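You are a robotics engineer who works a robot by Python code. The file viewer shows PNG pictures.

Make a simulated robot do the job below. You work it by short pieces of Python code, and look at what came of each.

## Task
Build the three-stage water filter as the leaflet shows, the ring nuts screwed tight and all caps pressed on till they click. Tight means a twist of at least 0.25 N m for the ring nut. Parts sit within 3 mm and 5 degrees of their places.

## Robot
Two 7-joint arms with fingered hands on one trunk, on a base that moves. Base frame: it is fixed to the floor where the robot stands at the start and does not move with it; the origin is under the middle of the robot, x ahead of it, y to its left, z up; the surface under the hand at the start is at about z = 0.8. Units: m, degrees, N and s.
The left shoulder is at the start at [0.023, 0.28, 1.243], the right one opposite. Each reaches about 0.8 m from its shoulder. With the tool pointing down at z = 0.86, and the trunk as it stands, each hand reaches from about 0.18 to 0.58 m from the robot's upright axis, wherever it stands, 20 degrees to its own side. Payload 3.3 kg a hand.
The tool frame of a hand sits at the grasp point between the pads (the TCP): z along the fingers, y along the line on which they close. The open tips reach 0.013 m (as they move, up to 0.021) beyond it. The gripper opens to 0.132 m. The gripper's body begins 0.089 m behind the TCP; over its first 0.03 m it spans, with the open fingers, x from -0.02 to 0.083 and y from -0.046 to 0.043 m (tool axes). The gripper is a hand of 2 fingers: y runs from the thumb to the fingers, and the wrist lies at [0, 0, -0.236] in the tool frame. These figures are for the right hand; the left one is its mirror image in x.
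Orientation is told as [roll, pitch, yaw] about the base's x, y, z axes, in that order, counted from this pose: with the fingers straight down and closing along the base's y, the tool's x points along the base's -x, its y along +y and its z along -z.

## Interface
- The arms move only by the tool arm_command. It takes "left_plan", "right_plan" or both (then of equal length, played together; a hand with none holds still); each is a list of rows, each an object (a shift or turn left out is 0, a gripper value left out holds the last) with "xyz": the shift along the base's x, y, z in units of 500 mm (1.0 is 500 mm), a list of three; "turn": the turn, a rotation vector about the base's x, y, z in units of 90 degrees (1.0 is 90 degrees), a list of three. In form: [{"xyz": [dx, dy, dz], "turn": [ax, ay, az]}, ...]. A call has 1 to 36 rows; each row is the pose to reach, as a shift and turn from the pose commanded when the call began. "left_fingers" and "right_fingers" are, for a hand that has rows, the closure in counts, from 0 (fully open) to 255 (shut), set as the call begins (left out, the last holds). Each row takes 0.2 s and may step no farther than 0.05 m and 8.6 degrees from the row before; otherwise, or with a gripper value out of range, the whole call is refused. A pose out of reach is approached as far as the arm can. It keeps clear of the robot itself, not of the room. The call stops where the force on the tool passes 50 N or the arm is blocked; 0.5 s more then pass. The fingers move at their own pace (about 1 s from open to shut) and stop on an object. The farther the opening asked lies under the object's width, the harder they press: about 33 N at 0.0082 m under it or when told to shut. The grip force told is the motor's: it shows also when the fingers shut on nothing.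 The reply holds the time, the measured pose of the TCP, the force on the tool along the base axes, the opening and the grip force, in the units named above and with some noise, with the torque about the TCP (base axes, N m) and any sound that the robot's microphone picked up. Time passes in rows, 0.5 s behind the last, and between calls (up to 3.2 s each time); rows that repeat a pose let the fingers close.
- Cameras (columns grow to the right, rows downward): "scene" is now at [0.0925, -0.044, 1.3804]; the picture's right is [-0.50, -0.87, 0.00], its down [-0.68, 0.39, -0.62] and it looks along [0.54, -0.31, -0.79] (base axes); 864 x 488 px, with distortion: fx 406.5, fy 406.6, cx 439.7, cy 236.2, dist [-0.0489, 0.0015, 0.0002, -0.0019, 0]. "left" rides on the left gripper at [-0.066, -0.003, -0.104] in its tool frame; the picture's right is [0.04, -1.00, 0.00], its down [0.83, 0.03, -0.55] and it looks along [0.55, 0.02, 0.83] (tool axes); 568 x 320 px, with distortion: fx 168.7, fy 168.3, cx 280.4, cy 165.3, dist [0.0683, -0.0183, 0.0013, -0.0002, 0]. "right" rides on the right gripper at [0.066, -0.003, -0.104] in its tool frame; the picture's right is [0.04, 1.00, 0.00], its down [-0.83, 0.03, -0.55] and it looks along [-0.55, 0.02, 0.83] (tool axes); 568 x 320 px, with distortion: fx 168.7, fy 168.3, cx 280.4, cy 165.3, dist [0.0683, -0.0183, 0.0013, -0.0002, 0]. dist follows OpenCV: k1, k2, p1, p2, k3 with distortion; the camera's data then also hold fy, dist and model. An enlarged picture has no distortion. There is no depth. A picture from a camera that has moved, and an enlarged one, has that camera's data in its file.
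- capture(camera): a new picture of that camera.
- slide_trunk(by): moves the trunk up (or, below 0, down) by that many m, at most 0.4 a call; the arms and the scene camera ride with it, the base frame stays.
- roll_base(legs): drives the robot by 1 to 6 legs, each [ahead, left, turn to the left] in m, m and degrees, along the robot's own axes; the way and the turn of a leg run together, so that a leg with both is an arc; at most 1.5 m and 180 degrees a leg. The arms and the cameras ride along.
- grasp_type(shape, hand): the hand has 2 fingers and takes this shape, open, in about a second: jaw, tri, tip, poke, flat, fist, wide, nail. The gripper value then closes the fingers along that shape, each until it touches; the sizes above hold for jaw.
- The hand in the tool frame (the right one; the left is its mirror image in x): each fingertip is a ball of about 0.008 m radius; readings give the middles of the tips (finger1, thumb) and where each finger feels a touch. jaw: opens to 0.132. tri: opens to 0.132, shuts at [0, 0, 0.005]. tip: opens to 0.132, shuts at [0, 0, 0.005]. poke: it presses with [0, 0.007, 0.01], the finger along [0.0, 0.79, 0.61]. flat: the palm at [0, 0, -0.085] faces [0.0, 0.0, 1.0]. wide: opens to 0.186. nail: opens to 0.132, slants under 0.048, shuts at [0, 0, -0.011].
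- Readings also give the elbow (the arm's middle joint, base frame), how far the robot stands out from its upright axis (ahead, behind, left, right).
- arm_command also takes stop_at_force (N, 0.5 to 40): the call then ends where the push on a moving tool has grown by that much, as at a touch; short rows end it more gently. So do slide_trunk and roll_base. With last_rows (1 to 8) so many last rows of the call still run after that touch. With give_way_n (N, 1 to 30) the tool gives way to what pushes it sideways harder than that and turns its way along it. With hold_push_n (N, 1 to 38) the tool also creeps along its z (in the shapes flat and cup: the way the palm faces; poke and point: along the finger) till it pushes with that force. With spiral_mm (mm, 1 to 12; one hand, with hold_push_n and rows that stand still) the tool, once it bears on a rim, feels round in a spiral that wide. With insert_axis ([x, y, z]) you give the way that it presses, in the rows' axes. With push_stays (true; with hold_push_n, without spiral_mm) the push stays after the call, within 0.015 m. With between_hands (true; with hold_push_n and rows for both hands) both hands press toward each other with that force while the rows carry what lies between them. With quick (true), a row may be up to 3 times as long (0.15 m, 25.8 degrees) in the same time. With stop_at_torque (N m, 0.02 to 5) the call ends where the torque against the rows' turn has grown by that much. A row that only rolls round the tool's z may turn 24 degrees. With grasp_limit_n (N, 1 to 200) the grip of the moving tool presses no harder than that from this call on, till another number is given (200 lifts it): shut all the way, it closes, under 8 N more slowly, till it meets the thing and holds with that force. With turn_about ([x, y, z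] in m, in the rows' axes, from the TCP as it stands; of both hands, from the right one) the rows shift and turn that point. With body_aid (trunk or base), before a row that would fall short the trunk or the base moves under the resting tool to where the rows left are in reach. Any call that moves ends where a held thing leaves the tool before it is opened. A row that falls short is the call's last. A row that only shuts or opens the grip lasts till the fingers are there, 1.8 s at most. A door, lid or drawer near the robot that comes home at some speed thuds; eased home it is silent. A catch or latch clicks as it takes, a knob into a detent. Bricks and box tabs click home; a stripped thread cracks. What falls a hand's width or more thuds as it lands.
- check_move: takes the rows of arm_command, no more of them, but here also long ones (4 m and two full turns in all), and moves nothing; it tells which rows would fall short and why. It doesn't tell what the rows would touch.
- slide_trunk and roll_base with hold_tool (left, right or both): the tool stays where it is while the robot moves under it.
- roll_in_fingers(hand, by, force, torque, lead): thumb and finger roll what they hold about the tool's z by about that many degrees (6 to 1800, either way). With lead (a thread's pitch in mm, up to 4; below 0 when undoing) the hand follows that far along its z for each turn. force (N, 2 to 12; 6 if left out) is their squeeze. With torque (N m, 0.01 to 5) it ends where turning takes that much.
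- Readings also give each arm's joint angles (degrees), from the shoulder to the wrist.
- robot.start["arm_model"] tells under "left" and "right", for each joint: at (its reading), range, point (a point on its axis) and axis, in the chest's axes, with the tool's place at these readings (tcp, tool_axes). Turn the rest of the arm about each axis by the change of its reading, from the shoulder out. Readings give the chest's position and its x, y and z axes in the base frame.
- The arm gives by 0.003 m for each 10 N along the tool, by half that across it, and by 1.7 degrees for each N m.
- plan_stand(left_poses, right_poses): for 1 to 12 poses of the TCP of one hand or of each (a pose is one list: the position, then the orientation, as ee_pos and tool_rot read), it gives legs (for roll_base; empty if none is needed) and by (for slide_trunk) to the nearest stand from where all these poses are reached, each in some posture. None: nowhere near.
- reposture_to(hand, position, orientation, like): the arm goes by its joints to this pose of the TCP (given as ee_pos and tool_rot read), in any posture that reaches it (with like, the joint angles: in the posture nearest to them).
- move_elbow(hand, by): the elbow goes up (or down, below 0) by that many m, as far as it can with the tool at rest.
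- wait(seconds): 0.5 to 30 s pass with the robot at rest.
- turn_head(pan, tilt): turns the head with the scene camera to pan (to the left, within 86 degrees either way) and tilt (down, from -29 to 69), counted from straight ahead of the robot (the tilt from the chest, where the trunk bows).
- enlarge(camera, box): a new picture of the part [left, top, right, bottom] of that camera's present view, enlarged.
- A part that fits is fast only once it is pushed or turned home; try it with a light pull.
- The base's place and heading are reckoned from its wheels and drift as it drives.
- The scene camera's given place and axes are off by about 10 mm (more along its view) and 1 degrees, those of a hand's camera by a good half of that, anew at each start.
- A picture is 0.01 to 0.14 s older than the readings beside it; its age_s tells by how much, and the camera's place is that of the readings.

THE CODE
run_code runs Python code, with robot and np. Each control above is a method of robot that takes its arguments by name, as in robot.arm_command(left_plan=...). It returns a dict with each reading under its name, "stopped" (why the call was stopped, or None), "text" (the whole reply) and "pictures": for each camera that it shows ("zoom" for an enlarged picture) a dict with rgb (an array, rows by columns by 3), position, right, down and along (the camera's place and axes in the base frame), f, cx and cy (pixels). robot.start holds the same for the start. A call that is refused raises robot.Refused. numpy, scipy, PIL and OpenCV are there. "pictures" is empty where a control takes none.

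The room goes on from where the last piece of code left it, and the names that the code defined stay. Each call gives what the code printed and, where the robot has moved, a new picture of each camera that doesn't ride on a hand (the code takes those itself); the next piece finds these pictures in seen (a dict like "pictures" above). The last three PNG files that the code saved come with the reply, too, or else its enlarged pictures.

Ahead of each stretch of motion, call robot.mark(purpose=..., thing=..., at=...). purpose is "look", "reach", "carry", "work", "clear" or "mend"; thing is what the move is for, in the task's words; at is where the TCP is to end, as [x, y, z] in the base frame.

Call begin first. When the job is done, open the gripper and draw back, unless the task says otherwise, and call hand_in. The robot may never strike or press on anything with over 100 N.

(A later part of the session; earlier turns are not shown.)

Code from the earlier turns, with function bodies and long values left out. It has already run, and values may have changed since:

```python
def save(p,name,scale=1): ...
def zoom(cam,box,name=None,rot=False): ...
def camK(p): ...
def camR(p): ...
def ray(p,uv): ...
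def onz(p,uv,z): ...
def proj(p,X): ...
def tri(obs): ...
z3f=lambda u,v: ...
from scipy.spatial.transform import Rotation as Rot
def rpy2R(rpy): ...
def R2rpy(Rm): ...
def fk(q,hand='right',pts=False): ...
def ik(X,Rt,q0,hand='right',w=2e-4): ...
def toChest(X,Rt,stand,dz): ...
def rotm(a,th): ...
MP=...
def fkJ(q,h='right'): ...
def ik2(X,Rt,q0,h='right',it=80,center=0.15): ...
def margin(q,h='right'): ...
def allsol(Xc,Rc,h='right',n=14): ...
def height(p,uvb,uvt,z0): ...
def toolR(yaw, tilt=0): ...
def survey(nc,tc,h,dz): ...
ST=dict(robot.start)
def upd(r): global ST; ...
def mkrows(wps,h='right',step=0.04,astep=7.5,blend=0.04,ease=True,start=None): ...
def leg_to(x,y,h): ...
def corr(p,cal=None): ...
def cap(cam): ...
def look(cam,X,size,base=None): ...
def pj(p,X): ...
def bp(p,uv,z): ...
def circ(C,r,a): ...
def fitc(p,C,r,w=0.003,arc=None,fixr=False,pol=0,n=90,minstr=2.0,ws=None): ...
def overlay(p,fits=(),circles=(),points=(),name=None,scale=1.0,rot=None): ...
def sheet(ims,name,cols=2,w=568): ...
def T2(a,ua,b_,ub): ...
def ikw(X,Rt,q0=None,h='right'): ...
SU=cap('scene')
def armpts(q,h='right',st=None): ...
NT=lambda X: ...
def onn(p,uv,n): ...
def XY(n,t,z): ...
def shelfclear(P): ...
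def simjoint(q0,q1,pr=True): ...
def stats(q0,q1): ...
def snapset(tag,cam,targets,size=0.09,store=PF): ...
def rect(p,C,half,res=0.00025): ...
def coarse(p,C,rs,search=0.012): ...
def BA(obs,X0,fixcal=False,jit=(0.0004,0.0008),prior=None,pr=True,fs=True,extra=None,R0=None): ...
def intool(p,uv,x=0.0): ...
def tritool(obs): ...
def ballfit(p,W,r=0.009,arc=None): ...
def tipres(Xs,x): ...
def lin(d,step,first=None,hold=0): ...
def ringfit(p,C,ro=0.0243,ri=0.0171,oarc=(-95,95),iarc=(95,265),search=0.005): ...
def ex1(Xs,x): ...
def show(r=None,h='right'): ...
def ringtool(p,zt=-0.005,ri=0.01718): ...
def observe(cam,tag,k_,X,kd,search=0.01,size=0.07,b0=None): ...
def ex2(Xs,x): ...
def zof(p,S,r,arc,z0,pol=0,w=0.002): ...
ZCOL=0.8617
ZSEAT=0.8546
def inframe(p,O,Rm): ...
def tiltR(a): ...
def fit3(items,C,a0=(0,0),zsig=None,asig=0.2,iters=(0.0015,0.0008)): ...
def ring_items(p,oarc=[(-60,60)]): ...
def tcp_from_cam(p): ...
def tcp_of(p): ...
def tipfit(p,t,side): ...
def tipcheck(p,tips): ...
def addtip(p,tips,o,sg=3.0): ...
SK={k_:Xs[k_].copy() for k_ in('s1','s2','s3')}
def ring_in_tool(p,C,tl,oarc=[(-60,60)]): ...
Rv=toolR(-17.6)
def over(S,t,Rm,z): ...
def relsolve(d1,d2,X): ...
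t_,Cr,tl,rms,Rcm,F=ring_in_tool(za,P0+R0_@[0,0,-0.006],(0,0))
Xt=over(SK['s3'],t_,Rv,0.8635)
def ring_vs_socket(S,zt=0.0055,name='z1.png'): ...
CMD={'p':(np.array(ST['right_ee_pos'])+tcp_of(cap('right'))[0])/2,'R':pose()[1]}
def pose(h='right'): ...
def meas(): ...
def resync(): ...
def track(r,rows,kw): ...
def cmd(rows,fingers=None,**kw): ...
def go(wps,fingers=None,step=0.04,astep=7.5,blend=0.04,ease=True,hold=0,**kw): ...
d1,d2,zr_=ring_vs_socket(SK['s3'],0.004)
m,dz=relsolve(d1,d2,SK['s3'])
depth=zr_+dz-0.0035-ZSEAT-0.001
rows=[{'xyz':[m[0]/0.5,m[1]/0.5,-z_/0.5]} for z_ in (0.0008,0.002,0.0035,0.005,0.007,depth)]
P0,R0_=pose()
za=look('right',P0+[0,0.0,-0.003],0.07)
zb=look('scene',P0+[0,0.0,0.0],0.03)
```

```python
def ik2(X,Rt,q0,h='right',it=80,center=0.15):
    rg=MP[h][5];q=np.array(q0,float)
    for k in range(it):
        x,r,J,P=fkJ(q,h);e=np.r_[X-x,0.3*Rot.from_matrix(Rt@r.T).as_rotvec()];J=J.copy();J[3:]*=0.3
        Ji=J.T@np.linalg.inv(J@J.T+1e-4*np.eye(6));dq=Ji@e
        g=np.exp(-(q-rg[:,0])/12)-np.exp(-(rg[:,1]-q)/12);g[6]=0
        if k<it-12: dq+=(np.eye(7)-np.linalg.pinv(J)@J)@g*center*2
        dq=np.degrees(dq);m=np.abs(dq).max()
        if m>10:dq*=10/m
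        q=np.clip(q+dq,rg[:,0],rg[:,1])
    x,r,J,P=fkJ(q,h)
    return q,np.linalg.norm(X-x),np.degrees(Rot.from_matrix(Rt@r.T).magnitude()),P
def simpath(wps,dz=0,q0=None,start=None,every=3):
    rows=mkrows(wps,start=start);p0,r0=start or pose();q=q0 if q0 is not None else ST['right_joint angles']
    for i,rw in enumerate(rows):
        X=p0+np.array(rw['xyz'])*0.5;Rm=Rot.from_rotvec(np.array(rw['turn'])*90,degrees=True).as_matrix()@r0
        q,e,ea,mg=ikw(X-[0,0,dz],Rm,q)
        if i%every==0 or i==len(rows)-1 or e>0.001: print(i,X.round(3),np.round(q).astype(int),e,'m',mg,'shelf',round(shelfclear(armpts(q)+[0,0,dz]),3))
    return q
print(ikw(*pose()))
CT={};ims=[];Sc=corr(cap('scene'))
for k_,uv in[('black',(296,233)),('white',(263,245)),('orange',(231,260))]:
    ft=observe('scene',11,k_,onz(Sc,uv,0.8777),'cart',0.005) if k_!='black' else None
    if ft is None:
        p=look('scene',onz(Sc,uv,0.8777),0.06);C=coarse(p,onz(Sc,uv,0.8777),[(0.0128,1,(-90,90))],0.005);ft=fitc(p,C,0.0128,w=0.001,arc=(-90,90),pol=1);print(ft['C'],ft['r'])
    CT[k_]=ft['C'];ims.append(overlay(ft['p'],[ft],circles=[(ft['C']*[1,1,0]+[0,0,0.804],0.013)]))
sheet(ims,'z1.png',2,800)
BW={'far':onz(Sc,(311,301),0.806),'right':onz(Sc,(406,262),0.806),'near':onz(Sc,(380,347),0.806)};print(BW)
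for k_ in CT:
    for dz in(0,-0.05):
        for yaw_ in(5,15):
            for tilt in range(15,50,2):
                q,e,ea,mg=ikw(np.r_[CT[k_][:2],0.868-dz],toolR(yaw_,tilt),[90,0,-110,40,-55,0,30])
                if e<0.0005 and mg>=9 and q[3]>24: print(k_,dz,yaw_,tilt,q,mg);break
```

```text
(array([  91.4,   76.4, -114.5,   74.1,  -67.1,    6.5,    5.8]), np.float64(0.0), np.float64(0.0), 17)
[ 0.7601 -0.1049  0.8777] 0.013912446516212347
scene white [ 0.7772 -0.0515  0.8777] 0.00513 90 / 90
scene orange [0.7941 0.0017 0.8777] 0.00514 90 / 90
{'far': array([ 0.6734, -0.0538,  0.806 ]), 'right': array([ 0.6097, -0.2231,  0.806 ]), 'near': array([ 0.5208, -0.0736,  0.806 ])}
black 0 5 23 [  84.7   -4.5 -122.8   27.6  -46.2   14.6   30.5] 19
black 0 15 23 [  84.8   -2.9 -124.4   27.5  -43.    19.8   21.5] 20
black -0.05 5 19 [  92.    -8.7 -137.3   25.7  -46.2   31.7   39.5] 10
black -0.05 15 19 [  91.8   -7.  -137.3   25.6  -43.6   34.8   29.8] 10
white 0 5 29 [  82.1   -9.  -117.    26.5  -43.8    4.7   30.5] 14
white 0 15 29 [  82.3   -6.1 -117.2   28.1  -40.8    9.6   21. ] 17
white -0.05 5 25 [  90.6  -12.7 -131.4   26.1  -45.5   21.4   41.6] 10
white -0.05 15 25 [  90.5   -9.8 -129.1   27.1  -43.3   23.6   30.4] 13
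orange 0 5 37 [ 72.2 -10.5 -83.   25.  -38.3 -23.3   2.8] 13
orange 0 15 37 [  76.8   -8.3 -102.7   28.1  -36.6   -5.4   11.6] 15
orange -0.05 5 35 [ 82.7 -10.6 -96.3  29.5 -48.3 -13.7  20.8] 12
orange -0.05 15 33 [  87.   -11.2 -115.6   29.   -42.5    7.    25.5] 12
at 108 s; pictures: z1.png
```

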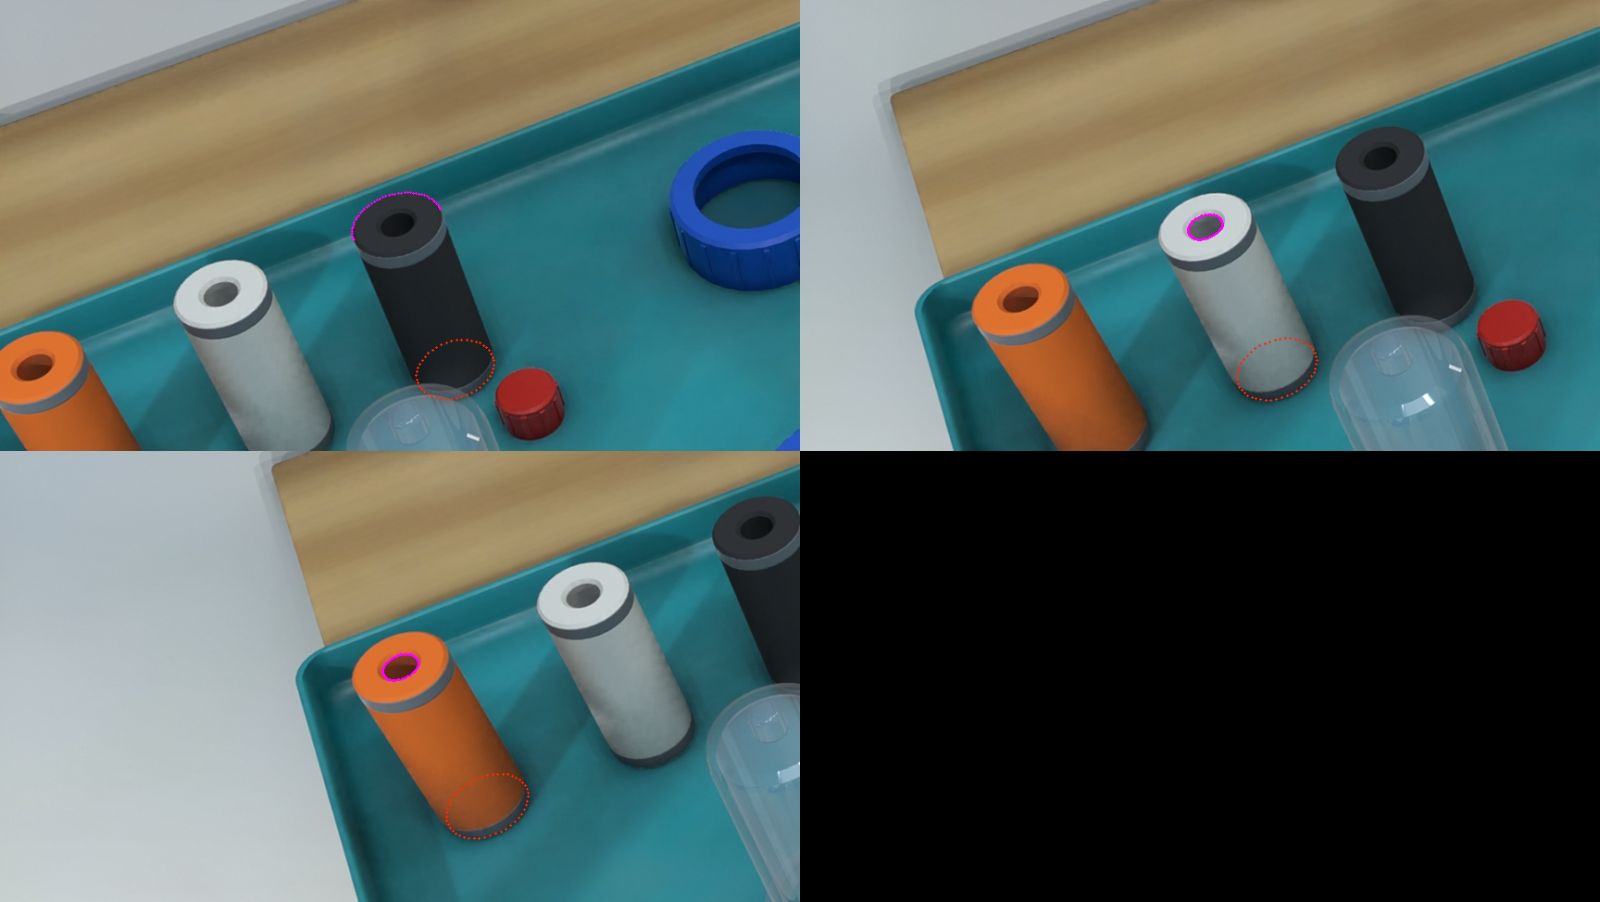

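```python
for k_,s_,yaw_,tilt,yp in[('black','s2',15,24,-30),('white','s1',15,29,-25),('orange','s3',5,37,-45)]:
    G=np.r_[CT[k_][:2],0.870];Rg=toolR(yaw_,tilt);q=ikw(G,Rg,[90,0,-110,40,-55,0,30])[0];print(k_)
    S=SK[s_]
    q=simpath([(G+[0,0,0.05],None),(np.r_[G[:2]+[-0.03,-0.03],0.985],None),((0.56,-0.2,0.99),toolR((yaw_+yp)/2,tilt)),(np.r_[S[:2],0.985],toolR(yp,tilt)),(np.r_[S[:2],0.92],None)],q0=q,start=(G,Rg))
```

```text
black
0 [ 0.76  -0.105  0.889] [  87    1 -115   34  -48   12   17] 0.0 m 24 shelf 0.238
3 [ 0.719 -0.138  0.98 ] [ 102   19 -112   68  -55    6   29] 0.0 m 29 shelf 0.155
6 [ 0.614 -0.179  0.988] [ 112   36 -117  106  -59   -8   58] 0.0 m 25 shelf 0.184
9 [ 0.524 -0.245  0.989] [ 119   52 -122  127  -66  -14   72] 0.0 m 17 shelf 0.228
12 [ 0.453 -0.337  0.987] [ 124   77 -122  132  -75  -16   64] 0.0 m 9 shelf 0.264
15 [ 0.391 -0.414  0.968] [ 37 100 -43 128 -65 -16  50] 0.0 m 16 shelf 0.306
17 [ 0.39  -0.416  0.92 ] [ 13 102 -37 125 -47 -22  45] 0.0 m 19 shelf 0.332
white
0 [ 0.777 -0.052  0.889] [  85   -4 -111   33  -45    6   19] 0.0 m 19 shelf 0.252
3 [ 0.738 -0.086  0.98 ] [ 100   14 -108   68  -53   -1   31] 0.0 m 31 shelf 0.168
6 [ 0.644 -0.147  0.988] [ 108   32 -114  103  -56  -13   54] 0.0 m 28 shelf 0.189
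9 [ 0.548 -0.212  0.989] [ 116   48 -120  128  -63  -21   71] 0.0 m 16 shelf 0.235
12 [ 0.464 -0.291  0.987] [ 123   69 -125  141  -72  -24   76] 0.0 m 3 shelf 0.282
15 [ 0.419 -0.333  0.932] [  95   85 -107  140  -68  -36   63] 0.0 m 4 shelf 0.331
16 [ 0.419 -0.333  0.92 ] [  87   85 -103  138  -65  -38   60] 0.0 m 6 shelf 0.338
orange
0 [0.794 0.002 0.89 ] [ 68  -6 -65  34 -39 -38 -10] 0.0 m 17 shelf 0.295
3 [ 0.754 -0.036  0.981] [ 76   8 -64  65 -68 -43  20] 0.0 m 16 shelf 0.196
6 [ 0.666 -0.111  0.987] [ 108   20 -116  103  -59  -25   76] 0.0 m 25 shelf 0.205
9 [ 0.576 -0.187  0.99 ] [ 117   30 -126  127  -66  -31  100] 0.0 m 17 shelf 0.215
12 [ 0.506 -0.281  0.989] [ 120   51 -130  139  -71  -36   99] 0.0 m 5 shelf 0.269
15 [ 0.44  -0.38   0.987] [ 115   84 -116  139  -78  -36   76] 0.0 m 5 shelf 0.304
18 [ 0.375 -0.478  0.985] [ 42 111 -60 130 -45 -29  51] 0.0 m 14 shelf 0.345
21 [ 0.361 -0.499  0.92 ] [ 40 107 -77 122 -24 -33  39] 0.0 m 22 shelf 0.391
at 108 s; pictures: none, as the robot has not moved
```

```python
for k_,s_,yaw_,tilt,yp in[('black','s2',15,24,-115),('white','s1',15,29,-120),('orange','s3',5,37,-112)]:
    G=np.r_[CT[k_][:2],0.870];Rg=toolR(yaw_,tilt);q=ikw(G,Rg,[90,0,-110,40,-55,0,30])[0];print(k_)
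    S=SK[s_]
    q=simpath([(G+[0,0,0.05],None),(np.r_[G[:2]+[-0.03,-0.03],0.985],None),((0.57,-0.19,0.99),toolR(-50,tilt)),((0.47,-0.29,0.99),toolR(-100,tilt)),(np.r_[S[:2],0.98],toolR(yp,tilt)),(np.r_[S[:2],0.92],None)],q0=q,start=(G,Rg))
```

```text
black
0 [ 0.76  -0.105  0.89 ] [  87    2 -115   34  -48   12   17] 0.0 m 24 shelf 0.238
3 [ 0.724 -0.136  0.981] [ 102   17 -113   66  -55    7   30] 0.0 m 29 shelf 0.154
6 [ 0.669 -0.156  0.987] [ 110   22 -118   88  -60   -4   66] 0.0 m 24 shelf 0.164
9 [ 0.614 -0.175  0.989] [ 117   19 -125  102  -65   -4  101] 0.0 m 19 shelf 0.188
12 [ 0.561 -0.2    0.99 ] [ 122   16 -130  110  -68    0  130] 0.0 m 16 shelf 0.199
15 [ 0.516 -0.244  0.99 ] [ 124   20 -134  112  -72    6  149] 0.0 m 12 shelf 0.201
18 [ 0.469 -0.294  0.989] [ 124   27 -137  113  -75   10  162] 0.0 m 9 shelf 0.2
21 [ 0.407 -0.389  0.982] [ 127   47 -142  112  -82    4  156] 0.0 m 2 shelf 0.203
24 [ 0.39  -0.416  0.92 ] [ 114   54 -138  106  -80   -6  153] 0.0 m 4 shelf 0.246
white
0 [ 0.777 -0.052  0.89 ] [  85   -4 -111   33  -45    6   18] 0.0 m 19 shelf 0.251
3 [ 0.741 -0.085  0.981] [ 100   13 -109   67  -53   -1   33] 0.0 m 31 shelf 0.166
6 [ 0.68  -0.123  0.987] [ 109   17 -117   90  -59  -11   71] 0.0 m 25 shelf 0.18
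9 [ 0.619 -0.16   0.989] [ 117   15 -126  104  -65  -10  107] 0.0 m 19 shelf 0.197
12 [ 0.561 -0.199  0.99 ] [ 122   12 -132  112  -69   -4  136] 0.0 m 15 shelf 0.206
15 [ 0.516 -0.244  0.99 ] [ 123   14 -135  113  -72    4  154] 0.0 m 12 shelf 0.206
18 [ 0.471 -0.289  0.989] [ 123   20 -139  112  -76   11  166] 0.0 m 8 shelf 0.202
21 [ 0.421 -0.332  0.968] [ 118   32 -138  110  -82   11  172] 0.0 m 2 shelf 0.208
23 [ 0.419 -0.333  0.92 ] [ 108   33 -135  106  -82    4  172] 0.0 m 2 shelf 0.226
orange
0 [0.794 0.002 0.89 ] [ 69  -6 -65  34 -39 -38 -10] 0.0 m 17 shelf 0.294
3 [ 0.755 -0.035  0.981] [ 73   6 -58  64 -69 -49  17] 0.0 m 15 shelf 0.2
6 [ 0.678 -0.1    0.987] [ 110    8 -121   94  -64  -20   94] 0.0 m 20 shelf 0.201
9 [ 0.599 -0.166  0.989] [ 119    5 -131  110  -70  -14  132] 0.0 m 14 shelf 0.204
12 [ 0.542 -0.218  0.99 ] [ 122    4 -136  115  -73   -4  154] 0.0 m 11 shelf 0.207
15 [ 0.497 -0.263  0.99 ] [ 122    8 -140  113  -76    7  166] 0.0 m 7 shelf 0.205
18 [ 0.449 -0.331  0.988] [ 121   20 -143  113  -80    7  169] 0.0 m 4 shelf 0.207
21 [ 0.394 -0.436  0.983] [ 124   42 -147  112  -84   -4  156] 0.0065 m 0 shelf 0.223
22 [ 0.375 -0.472  0.981] [ 125   49 -147  108  -84   -8  150] 0.0205 m 0 shelf 0.219
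23 [ 0.363 -0.496  0.968] [ 123   54 -147  104  -84  -11  145] 0.016 m 0 shelf 0.228
24 [ 0.361 -0.499  0.932] [ 113   56 -143  100  -84  -16  144] 0.0004 m 0 shelf 0.26
25 [ 0.361 -0.499  0.92 ] [ 109   56 -140   99  -84  -18  144] 0.0 m 0 shelf 0.267
at 108 s; pictures: none, as the robot has not moved
```

```python
for s_,tilt in[('s2',24),('s1',29),('s3',37)]:
  for dz in(0,0.08,0.15):
    for yp in(-20,-50,-70,-90):
        out=[]
        for z_ in(0.92,0.975):
            q,e,ea,mg=ikw(np.r_[SK[s_][:2],z_-dz],toolR(yp,tilt),[95,55,-115,110,-65,-10,80]);out.append(f"{np.round(q).astype(int)} e{e} m{mg}")
        print(s_,dz,yp,*out)
```

```text
s2 0 -20 [ 78  99 -91 122 -56 -18  28] e0.0 m21 [ 60 102 -62 126 -65 -10  34] e0.0 m18
s2 0 -50 [  95   87 -105  126  -75  -30   75] e0.0 m9 [ 120   88 -115  130  -84  -20   81] e0.0213 m0
s2 0 -70 [ 114   74 -129  124  -79  -27  108] e0.0 m5 [ 136   72 -141  128  -84  -18  111] e0.003 m0
s2 0 -90 [ 115   63 -136  118  -80  -19  132] e0.0 m4 [ 131   61 -142  122  -84  -10  133] e0.0002 m0
s2 0.08 -20 [  64   92 -100  114  -32  -23   20] e0.0 m30 [ 76  98 -97 120 -48 -20  25] e0.0 m24
s2 0.08 -50 [  69   83 -100  117  -52  -38   64] e0.0 m27 [  86   86 -103  124  -68  -33   72] e0.0 m16
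s2 0.08 -70 [  83   73 -113  114  -66  -38   99] e0.0 m18 [ 104   74 -125  121  -76  -31  106] e0.0 m8
s2 0.08 -90 [  92   62 -125  108  -72  -29  127] e0.0 m12 [ 108   63 -132  115  -78  -22  131] e0.0 m6
s2 0.15 -20 [ 49  83 -99 103 -17 -22  15] e0.0 m41 [  60   91 -100  112  -28  -23   18] e0.0 m32
s2 0.15 -50 [ 54  76 -98 106 -34 -40  55] e0.0 m38 [  66   82 -100  115  -48  -39   62] e0.0 m29
s2 0.15 -70 [  61   68 -102  102  -52  -42   88] e0.0 m32 [  78   72 -110  112  -63  -39   97] e0.0 m21
s2 0.15 -90 [  72   59 -113   96  -63  -35  118] e0.0 m21 [  88   61 -122  105  -70  -30  126] e0.0 m14
s1 0 -20 [ 83  88 -99 137 -59 -36  49] e0.0 m7 [ 104   88 -102  143  -77  -25   61] e0.0 m1
s1 0 -50 [ 111   57 -135  138  -77  -39  119] e0.0 m6 [ 128   56 -139  144  -79  -26  122] e0.0004 m0
s1 0 -70 [ 112   42 -139  133  -78  -27  148] e0.0 m6 [ 126   42 -140  138  -79  -17  147] e0.0 m5
s1 0 -90 [ 112   35 -139  124  -78  -14  163] e0.0 m6 [ 125   35 -141  129  -79   -4  162] e0.0 m5
s1 0.08 -20 [ 59  84 -99 126 -29 -43  28] e0.0 m18 [ 75  88 -99 134 -50 -39  42] e0.0 m10
s1 0.08 -50 [  84   60 -121  126  -68  -52  104] e0.0 m16 [ 103   58 -132  135  -75  -43  116] e0.0 m9
s1 0.08 -70 [  93   43 -134  120  -75  -39  141] e0.0 m9 [ 106   42 -138  129  -78  -31  147] e0.0 m7
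s1 0.08 -90 [  95   35 -135  112  -76  -24  159] e0.0 m8 [ 107   35 -138  121  -77  -17  162] e0.0 m7
s1 0.15 -20 [ 45  76 -98 114 -10 -42  16] e0.0 m30 [ 56  82 -99 124 -24 -43  25] e0.0 m20
s1 0.15 -50 [  56   62 -100  113  -48  -58   76] e0.0 m31 [  78   61 -116  123  -65  -54   99] e0.0 m19
s1 0.15 -70 [  74   45 -122  106  -68  -48  127] e0.0 m16 [  89   43 -132  118  -74  -41  139] e0.0 m10
s1 0.15 -90 [  79   35 -128   98  -72  -32  150] e0.0 m12 [  92   35 -134  109  -75  -26  158] e0.0 m9
s3 0 -20 [  77  112 -105  112  -25   -8    2] e0.0 m32 [ 82 117 -93 116 -42  -6   6] e0.0 m28
s3 0 -50 [  75  104 -100  122  -40  -38   44] e0.0 m22 [ 67 107 -79 127 -56 -32  53] e0.0 m17
s3 0 -70 [  82   90 -100  120  -73  -46   88] e0.0 m11 [ 86  91 -88 125 -84 -38  95] e0.0285 m0
s3 0 -90 [ 111   70 -135  113  -83  -36  126] e0.0 m1 [ 132   68 -147  118  -84  -27  127] e0.0286 m0
s3 0.08 -20 [  48   99 -104  102    4   -9    5] e0.0 m42 [  69  109 -107  110  -15   -9    3] e0.0 m34
s3 0.08 -50 [  52   94 -101  112  -12  -40   36] e0.0 m32 [  69  102 -102  120  -30  -40   41] e0.0 m24
s3 0.08 -70 [ 62  84 -99 111 -46 -52  76] e0.0 m33 [  76   88 -100  118  -64  -49   85] e0.0 m19
s3 0.08 -90 [  82   68 -119  102  -71  -44  118] e0.0 m13 [ 102   70 -131  110  -80  -38  124] e0.0 m4
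s3 0.15 -20 [  31   86 -100   89   16   -9    7] e0.0 m47 [  43   96 -103  100    8   -9    6] e0.0 m44
s3 0.15 -50 [ 38  83 -99 100   2 -39  34] e0.0 m44 [  49   92 -101  110   -8  -40   36] e0.0 m34
s3 0.15 -70 [ 48  76 -99  99 -26 -51  67] e0.0 m45 [ 58  83 -99 108 -41 -52  74] e0.0 m36
s3 0.15 -90 [  59   64 -103   89  -58  -48  106] e0.0 m26 [  77   68 -115   99  -69  -45  116] e0.0 m15
at 108 s; pictures: none, as the robot has not moved
```

```python
SUc=corr(dict(SU,cam='scene'))
Xl,e=tri([(Sc,(423,91)),(SUc,(570,419))]);print('leaflet top-left',NT(Xl),e[0],'bottom',NT(onz(Sc,(467,251),0.8)),NT(onz(Sc,(620,180),0.8)))
P0,R0_=pose()
robot.mark(purpose='clear',thing='seal ring on the third socket',at=[P0[0],P0[1],0.9])
r=cmd([{'xyz':[0,0,0]}],fingers=161,grasp_limit_n=200)
r=go([((P0[0],P0[1],0.895),None),((0.405,-0.33,0.925),None)],blend=0.02)
r=upd(robot.grasp_type(shape='jaw',hand='right'));show(r)
def grasp_tcp(G,Rg): return np.array(G)-Rg[:,2]*0.005
ZG=0.8777-0.012
Rg=toolR(15,24);G=grasp_tcp(np.r_[CT['black'][:2],ZG],Rg)
robot.mark(purpose='reach',thing='black cartridge',at=G.tolist())
r=go([((0.49,-0.2,0.965),toolR(-5,6)),((0.68,-0.13,0.96),toolR(12,21)),(G-Rg[:,2]*0.036,Rg)],fingers=176)
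P0,R0_=pose();za=look('right',CT['black']-[0,0,0.015],0.085);zb=look('scene',CT['black']+[0,0,0.0],0.09);save(za,'z1.png',1.5);save(zb,'z2.png')
```

```text
leaflet top-left [[ 0.7997 -0.1598  1.0402]] 0.0006626659097435305 bottom [[ 0.6159 -0.1424  0.8   ]] [[ 0.6089 -0.5591  0.8   ]]
t 109.3  | ee_pos=[0.3626, -0.5, 0.8551] tool_rot=[0.1, 0.1, -17.7] wrist_force=[-0.7, -0.1, -0.1] mean force=[0.0, 0.07, 0.37] wrist_torque=[-0.02, -0.02, 0.0] finger_gap=0.0493 finger_force=0.0 fingertips=[[-0.0002, 0.0323, -0.0104], [-0.0007, -0.0342, -0.0101]] joint angles=[100.1, 76.3, -125.6, 76.5, -64.4, 8.1, 8.1]
t 111.3  | ee_pos=[0.4046, -0.3288, 0.9249] tool_rot=[-0.1, 0.0, -17.4] wrist_force=[0.8, 0.8, 0.6] wrist_torque=[0.0, 0.03, 0.01] finger_gap=0.0494 finger_force=0.0 fingertips=[[-0.0002, 0.0323, -0.0104], [-0.0003, -0.034, -0.0111]] joint angles=[106.8, 69.9, -114.8, 116.0, -78.9, 0.5, 51.8]
t 112.2  | ee_pos=[0.4047, -0.3289, 0.9248] tool_rot=[-0.2, 0.1, -17.6] wrist_force=[0.3, 0.0, -0.2] wrist_torque=[-0.01, 0.02, 0.0] finger_gap=0.1265 finger_force=0.0 fingertips=[[0.0008, 0.0728, 0.0047], [0.0005, -0.0724, 0.0057]] joint angles=[106.8, 69.9, -114.8, 116.0, -78.9, 0.6, 51.7]
t 116.0  | ee_pos=[0.7446, -0.1089, 0.9022] tool_rot=[0.0, -24.2, 14.8] wrist_force=[-1.3, -0.3, -0.3] wrist_torque=[-0.01, 0.0, -0.04] finger_gap=0.0421 finger_force=0.0 fingertips=[[-0.0008, 0.0284, 0.0054], [-0.0005, -0.0292, 0.004]] joint angles=[92.1, 9.4, -116.4, 53.5, -46.4, 6.3, 25.8]
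at 116 s; pictures: scene, z1.png, z2.png
```

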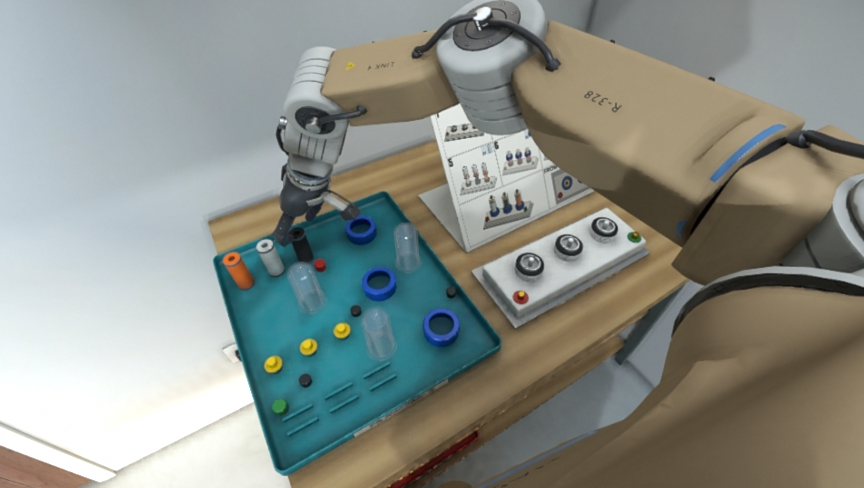

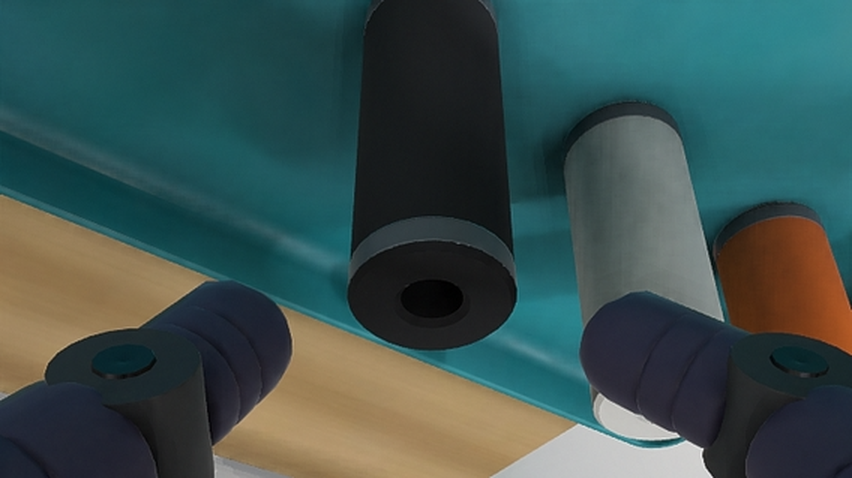

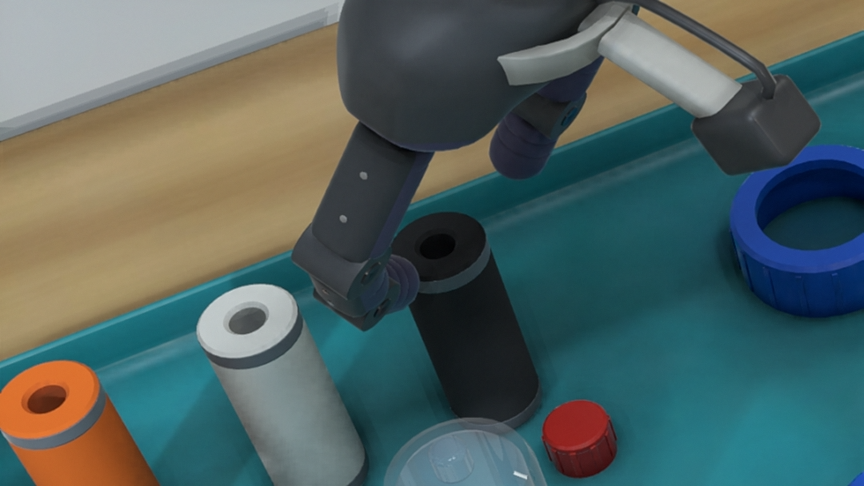

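```python
def cart_top(p,C,pol=0):
    C=coarse(p,C,[(0.0137,pol,(-90,90)),(0.0051,0,None)],0.004)
    f1=fitc(p,C,0.0137,w=0.001,arc=(-85,85),pol=pol);f2=fitc(p,f1['C'],0.0051,w=0.0008,pol=1)
    print('top',f1['C'],round(f1['r'],4),f1['n'],'hole',f2['C'],round(f2['r'],4),f2['n']);return f1,f2
f1,f2=cart_top(za,CT['black'])
def approach_delta(p,G,tool=(0,-0.0004,0.0047)):
    Pc,Rc_=tcp_of(p);return np.array(G)-(Pc+Rc_@np.array(tool))
Ctop=(f1['C']+f2['C'])/2
d=approach_delta(za,np.r_[Ctop[:2],ZG]);print(d,Rg[:,2]*0.036)
assert np.linalg.norm(d-Rg[:,2]*0.036)<0.005
P0,_=pose()
r=go([(P0+d,None)],step=0.012)
r=cmd([{'xyz':[0,0,0]}],fingers=255,grasp_limit_n=15)
P0,R0_=pose();za=look('right',CT['black']-[0,0,0.025],0.1);zb=look('scene',CT['black']+[0,0,-0.02],0.09);save(za,'z1.png',1.5);save(zb,'z2.png')
```

```text
top [ 0.7589 -0.1047  0.8777] 0.0138 42 hole [ 0.7583 -0.1049  0.8777] 0.0051 90
[ 0.0127  0.0035 -0.0311] [ 0.0141  0.0038 -0.0329]
t 118.0  | ee_pos=[0.7558, -0.1068, 0.8715] tool_rot=[-0.1, -24.2, 14.8] wrist_force=[0.1, -0.2, 0.5] wrist_torque=[0.03, 0.01, -0.01] finger_gap=0.0421 finger_force=0.1 fingertips=[[-0.0008, 0.0284, 0.0054], [-0.0005, -0.0292, 0.004]] joint angles=[86.9, 3.5, -119.0, 40.4, -43.2, 10.7, 22.5]
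t 119.7  | ee_pos=[0.7559, -0.1067, 0.8714] tool_rot=[0.0, -24.2, 14.8] wrist_force=[-0.2, -0.4, 0.6] mean force=[0.03, 0.04, 0.17] wrist_torque=[-0.02, -0.01, 0.0] finger_gap=0.0236 finger_force=15.1 fingertips=[[0.0003, 0.017, 0.0046], [0.0004, -0.0193, 0.0048]] touch=[[0.0014, 0.0122, 0.0045], [-0.0009, -0.0143, 0.0042]] joint angles=[86.8, 3.5, -119.1, 40.4, -43.2, 10.7, 22.5]
at 120 s; pictures: scene, z1.png, z2.png
```

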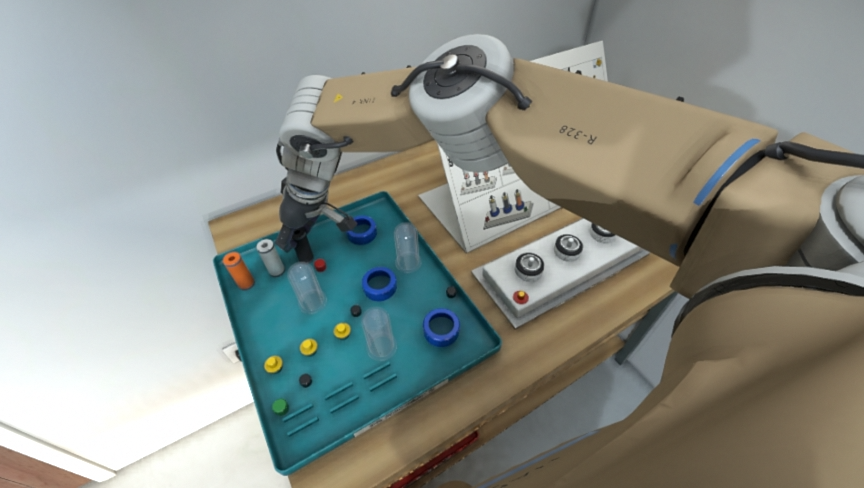

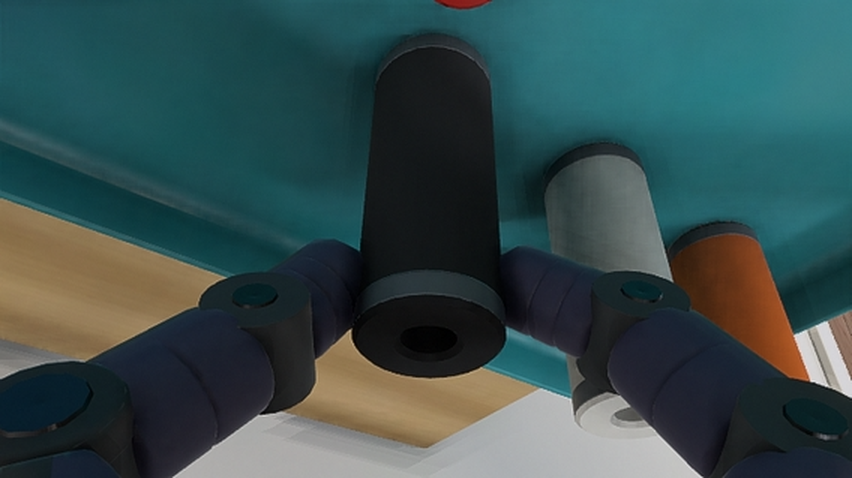

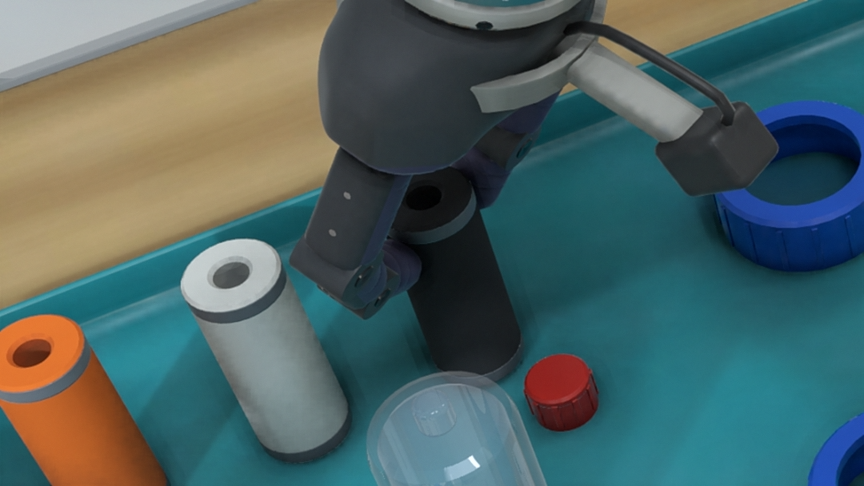

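```python
def trunk(by,**kw):
    r=upd(robot.slide_trunk(by=by,**kw));show(r);resync()
    if r['stopped'] or 'leant' in r['text']: raise RuntimeError(r['text'])
    return r
S=SK['s2'];Rp=toolR(-62,24)
Xp=grasp_tcp(np.r_[S[:2],0.871+0.005+0.0617],Rp)
robot.mark(purpose='carry',thing='black cartridge onto the middle socket',at=(Xp-[0,0,0.021]).tolist())
trunk(0.14)
q=simpath([((0.58,-0.19,1.0),toolR(-25,24)),((0.45,-0.34,0.985),toolR(-55,24)),(Xp+[0,0,0.03],Rp),(Xp,None)])
```

```text
t 122.0  | ee_pos=[0.758, -0.106, 1.0105] tool_rot=[-0.1, -24.2, 14.8] wrist_force=[-0.6, -0.2, 0.1] wrist_torque=[0.03, -0.01, -0.01] finger_gap=0.0234 finger_force=14.5 fingertips=[[0.0003, 0.0185, 0.005], [0.0004, -0.0193, 0.0048]] touch=[[0.002, 0.0116, 0.0042], [-0.0014, -0.0138, 0.0046]] joint angles=[81.1, 2.4, -99.2, 30.4, -53.0, 1.6, 4.6]
0 [ 0.742 -0.114  1.009] [  82    8 -103   43  -51   -2   16] 0.0 m 31 shelf 0.121
3 [ 0.643 -0.16   1.004] [  87   26 -110   86  -56  -22   58] 0.0 m 28 shelf 0.15
6 [ 0.553 -0.221  0.997] [  92   35 -119  107  -62  -31   91] 0.0 m 22 shelf 0.187
9 [ 0.477 -0.309  0.988] [  90   51 -121  115  -66  -36  101] 0.0 m 18 shelf 0.217
12 [ 0.402 -0.399  0.975] [  78   73 -109  115  -62  -40   88] 0.0 m 22 shelf 0.254
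14 [ 0.389 -0.414  0.942] [ 62  75 -98 110 -53 -42  79] 0.0 m 31 shelf 0.283
at 122 s; pictures: scene
```

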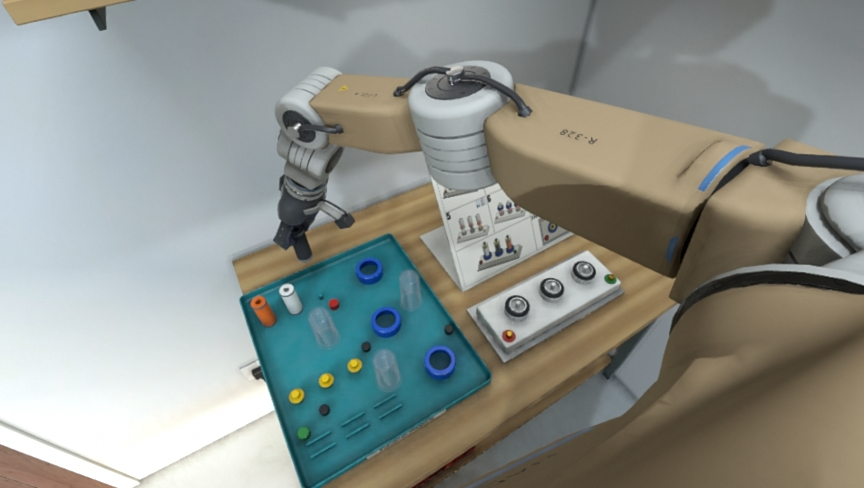

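```python
Rp=toolR(-52,24);Xp=grasp_tcp(np.r_[S[:2],0.871+0.005+0.0617],Rp)
r=go([((0.58,-0.19,1.0),toolR(-20,24)),((0.45,-0.34,0.985),toolR(-48,24)),(Xp+[0,0,0.03],Rp),(Xp,None)])
P0,R0_=pose();za=look('right',np.r_[S[:2],0.89],0.1);zb=look('scene',np.r_[S[:2],0.89],0.09);save(za,'z1.png',1.5);save(zb,'z2.png',1.3)
```

```text
t 126.1  | ee_pos=[0.3889, -0.4144, 0.9429] tool_rot=[-0.1, -24.1, -51.8] wrist_force=[-0.1, 1.2, 0.1] wrist_torque=[0.01, 0.06, 0.04] finger_gap=0.0233 finger_force=14.7 fingertips=[[0.0003, 0.0185, 0.005], [0.0004, -0.0193, 0.0048]] touch=[[-0.0002, 0.013, 0.0044], [0.0, -0.0138, 0.0034]] joint angles=[65.4, 78.9, -105.2, 111.9, -43.0, -40.3, 63.3]
at 126 s; pictures: scene, z1.png, z2.png
```

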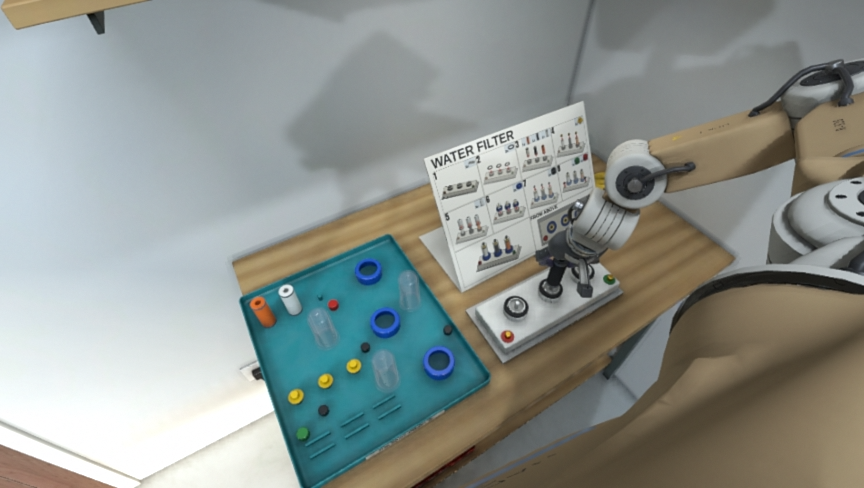

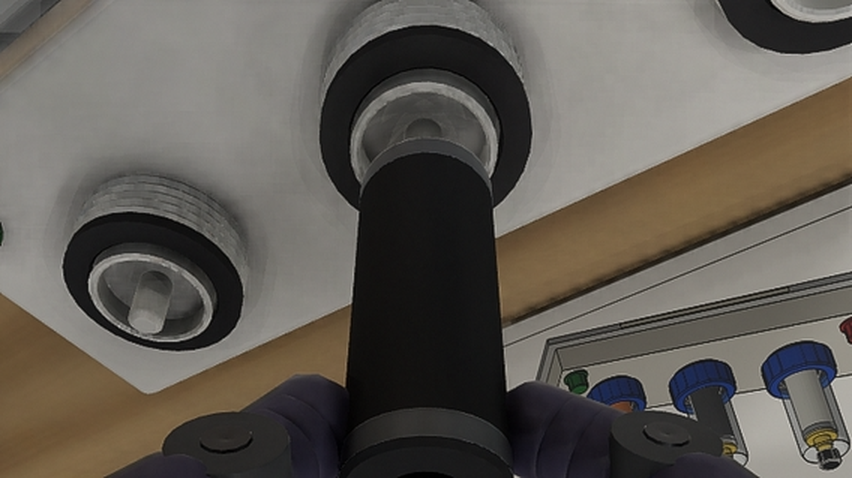

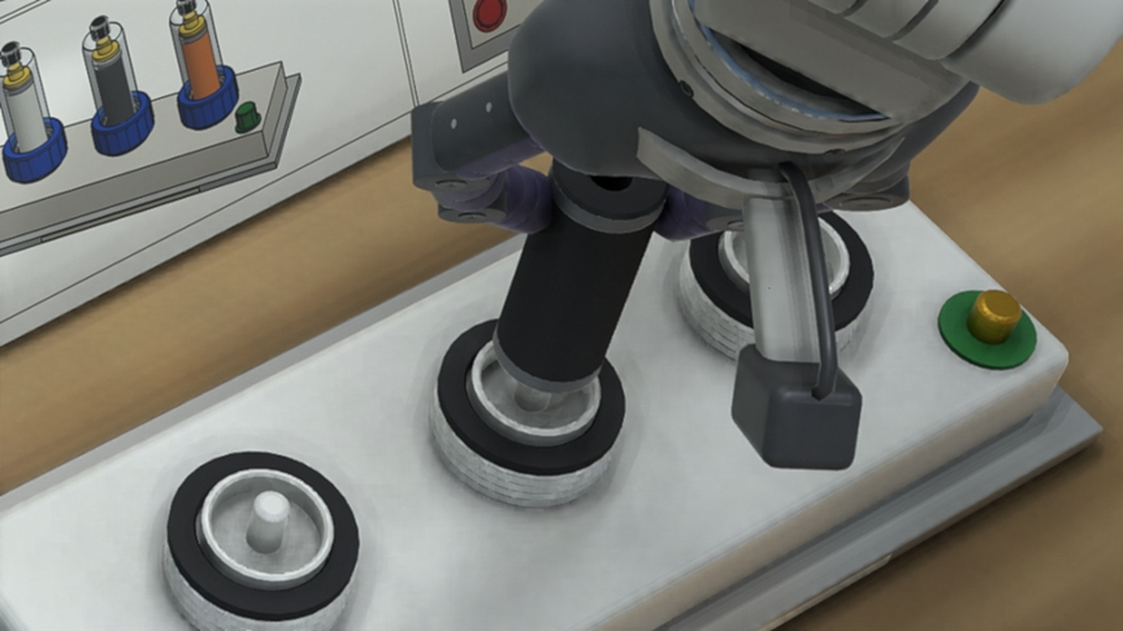

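```python
pw=look('scene',CT['white']-[0,0,0.035],0.05);f1,f2=cart_top(pw,CT['white']);Cw=f2['C']
for nm,z0,pol in[('band top',0.8095,-1),('bottom',0.8045,0),('upper band low edge',0.8705,1)]:
    z_=zof(pw,Cw,0.0138,(115,245),z0,pol,w=0.0015);print(nm,z_[:3])
def cart_vs_socket(S,pol,name='z1.png'):
    Pc,Rc_=tcp_of(cap('right'));zbot=(Pc+Rc_[:,2]*0.005)[2]-GRIPH
    za=look('right',np.r_[S[:2],0.872],0.05);zb=look('scene',np.r_[S[:2],0.872],0.04);D=[];ims=[]
    for p in(za,zb):
        C=np.r_[S[:2],zbot+0.005]
        C=coarse(p,C,[(0.0138,pol,(110,250))],0.004)
        f1=fitc(p,C,0.0138,w=0.001,arc=(100,260),pol=pol,fixr=True)
        Cc=coarse(p,np.r_[S[:2],0.8581],[(0.0244,1,(-75,-40)),(0.0244,1,(40,100)),(0.0244,1,(260,300)),(0.0172,-1,(110,250))],0.003)
        f2=fitc(p,Cc,0.01722,w=0.0008,arc=(100,260),pol=-1,fixr=True)
        f3=fitc(p,np.r_[Cc[:2],ZCOL],0.0144,w=0.0012,arc=(95,265),pol=1,fixr=True)
        print(p['cam'],'cart',f1['C'],f1['n'],'seal',f2['C'],f2['n'],'collar',f3['C'],f3['n'])
        D.append((f3['C']-f1['C'])[:2]);im=overlay(p,[f1,f3]);ims.append(im if p is za else im[120:370,210:654])
    sheet(ims,name,2,864);print('d mm',D[0]*1e3,D[1]*1e3,'bottom z',round(zbot,4));return D[0],D[1],zbot
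GRIPH=0.0617
d1,d2,zbot=cart_vs_socket(S,1);m,dz=relsolve(d1,d2,S)
```

```text
top [ 0.7769 -0.0512  0.8777] 0.014 42 hole [ 0.7768 -0.0512  0.8777] 0.0052 90
band top (np.float64(0.8098), np.float64(0.01394), 32)
bottom (np.float64(0.8046), np.float64(0.01397), 29)
upper band low edge (np.float64(0.8728), np.float64(0.01399), 32)
right cart [ 0.3896 -0.4171  0.8813] 36 seal [ 0.3894 -0.4165  0.8581] 32 collar [ 0.3892 -0.4169  0.8617] 42
scene cart [ 0.3907 -0.4158  0.8813] 40 seal [ 0.3907 -0.4149  0.8581] 39 collar [ 0.3905 -0.4152  0.8617] 40
d mm [-0.4085  0.1557] [-0.1484  0.5721] bottom z 0.8763
move mm [ 0.1779 -0.499 ] dz mm 1.41 mismatch 0.09
at 126 s; pictures: z1.png
```

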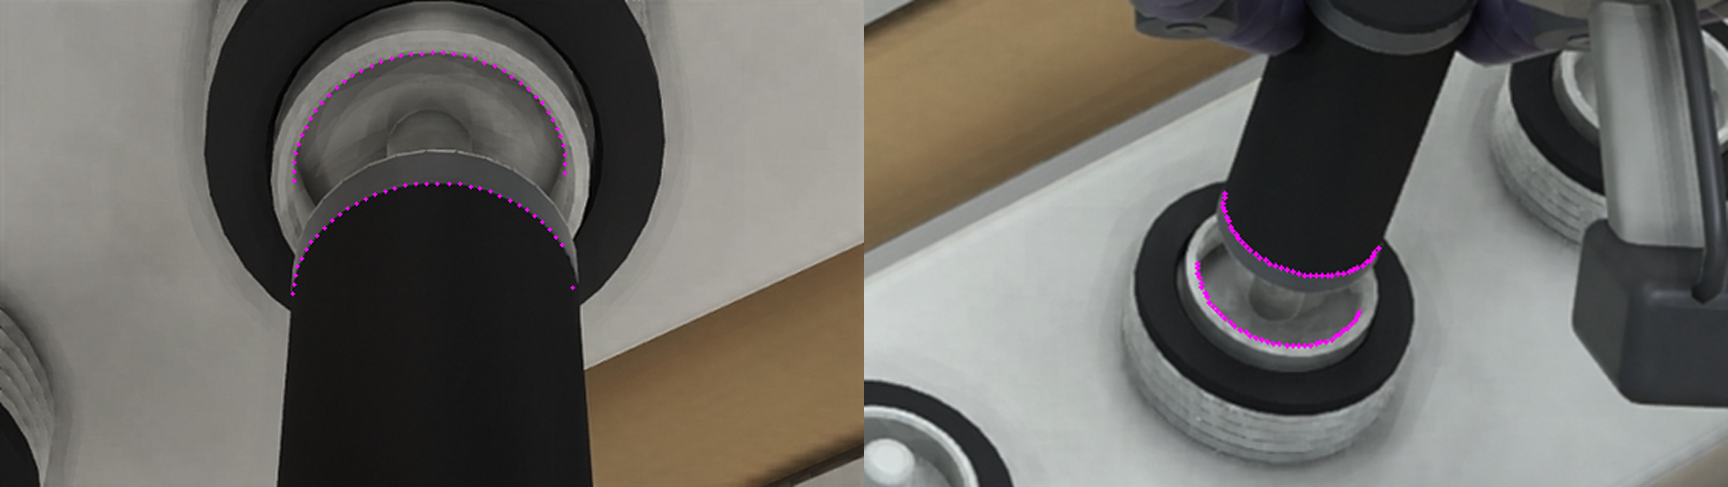

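```python
mm=(m+(d1+d2)/2)/2
rows=[{'xyz':[mm[0]/0.5,mm[1]/0.5,-z_/0.5]} for z_ in np.r_[0.003,0.006,0.009,0.012,0.014,0.016,0.018,0.02,np.arange(0.021,0.0271,0.001)]]
r=cmd(rows,stop_at_force=8);print(r['text'][-300:])
za=look('right',np.r_[S[:2],0.885],0.1);zb=look('scene',np.r_[S[:2],0.885],0.09);sheet([za['rgb'],zb['rgb']],'z1.png',2,864)
print('bottom z',(meas()[0]+meas()[1][:,2]*0.005)[2]-GRIPH)
```

```text
t 129.9 STOP:stopped in row 15 (right hand): the force on the tool changed by as much as was asked; the commanded pose now  | ee_pos=[0.389, -0.4148, 0.9199] tool_rot=[-0.1, -24.1, -51.8] wrist_force=[0.1, 0.3, 3.6] wrist_torque=[0.01, -0.02, 0.0] finger_gap=0.0234 finger_force=14.7 fingertips=[[0.0003, 0.0185, 0.005], [0.0004, -0.0193, 0.0048]] touch=[[-0.0002, 0.0122, 0.0042], [-0.0003, -0.0135, 0.0038]] joint angles=[61.8, 76.5, -106.4, 108.1, -36.6, -40.4, 60.4]
8]
chest axes: [[0.9824, -0.187, -0.0033], [0.187, 0.9824, 0.0002], [0.0032, -0.0008, 1.0]]
head pan, tilt: [-37.9, 47.9]
stops so far: 1
stopped in row 15 (right hand): the force on the tool changed by as much as was asked; the commanded pose now lies on the row's line, as far along as the tool got
bottom z 0.8535023980324499
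at 130 s; pictures: scene, z1.png
```

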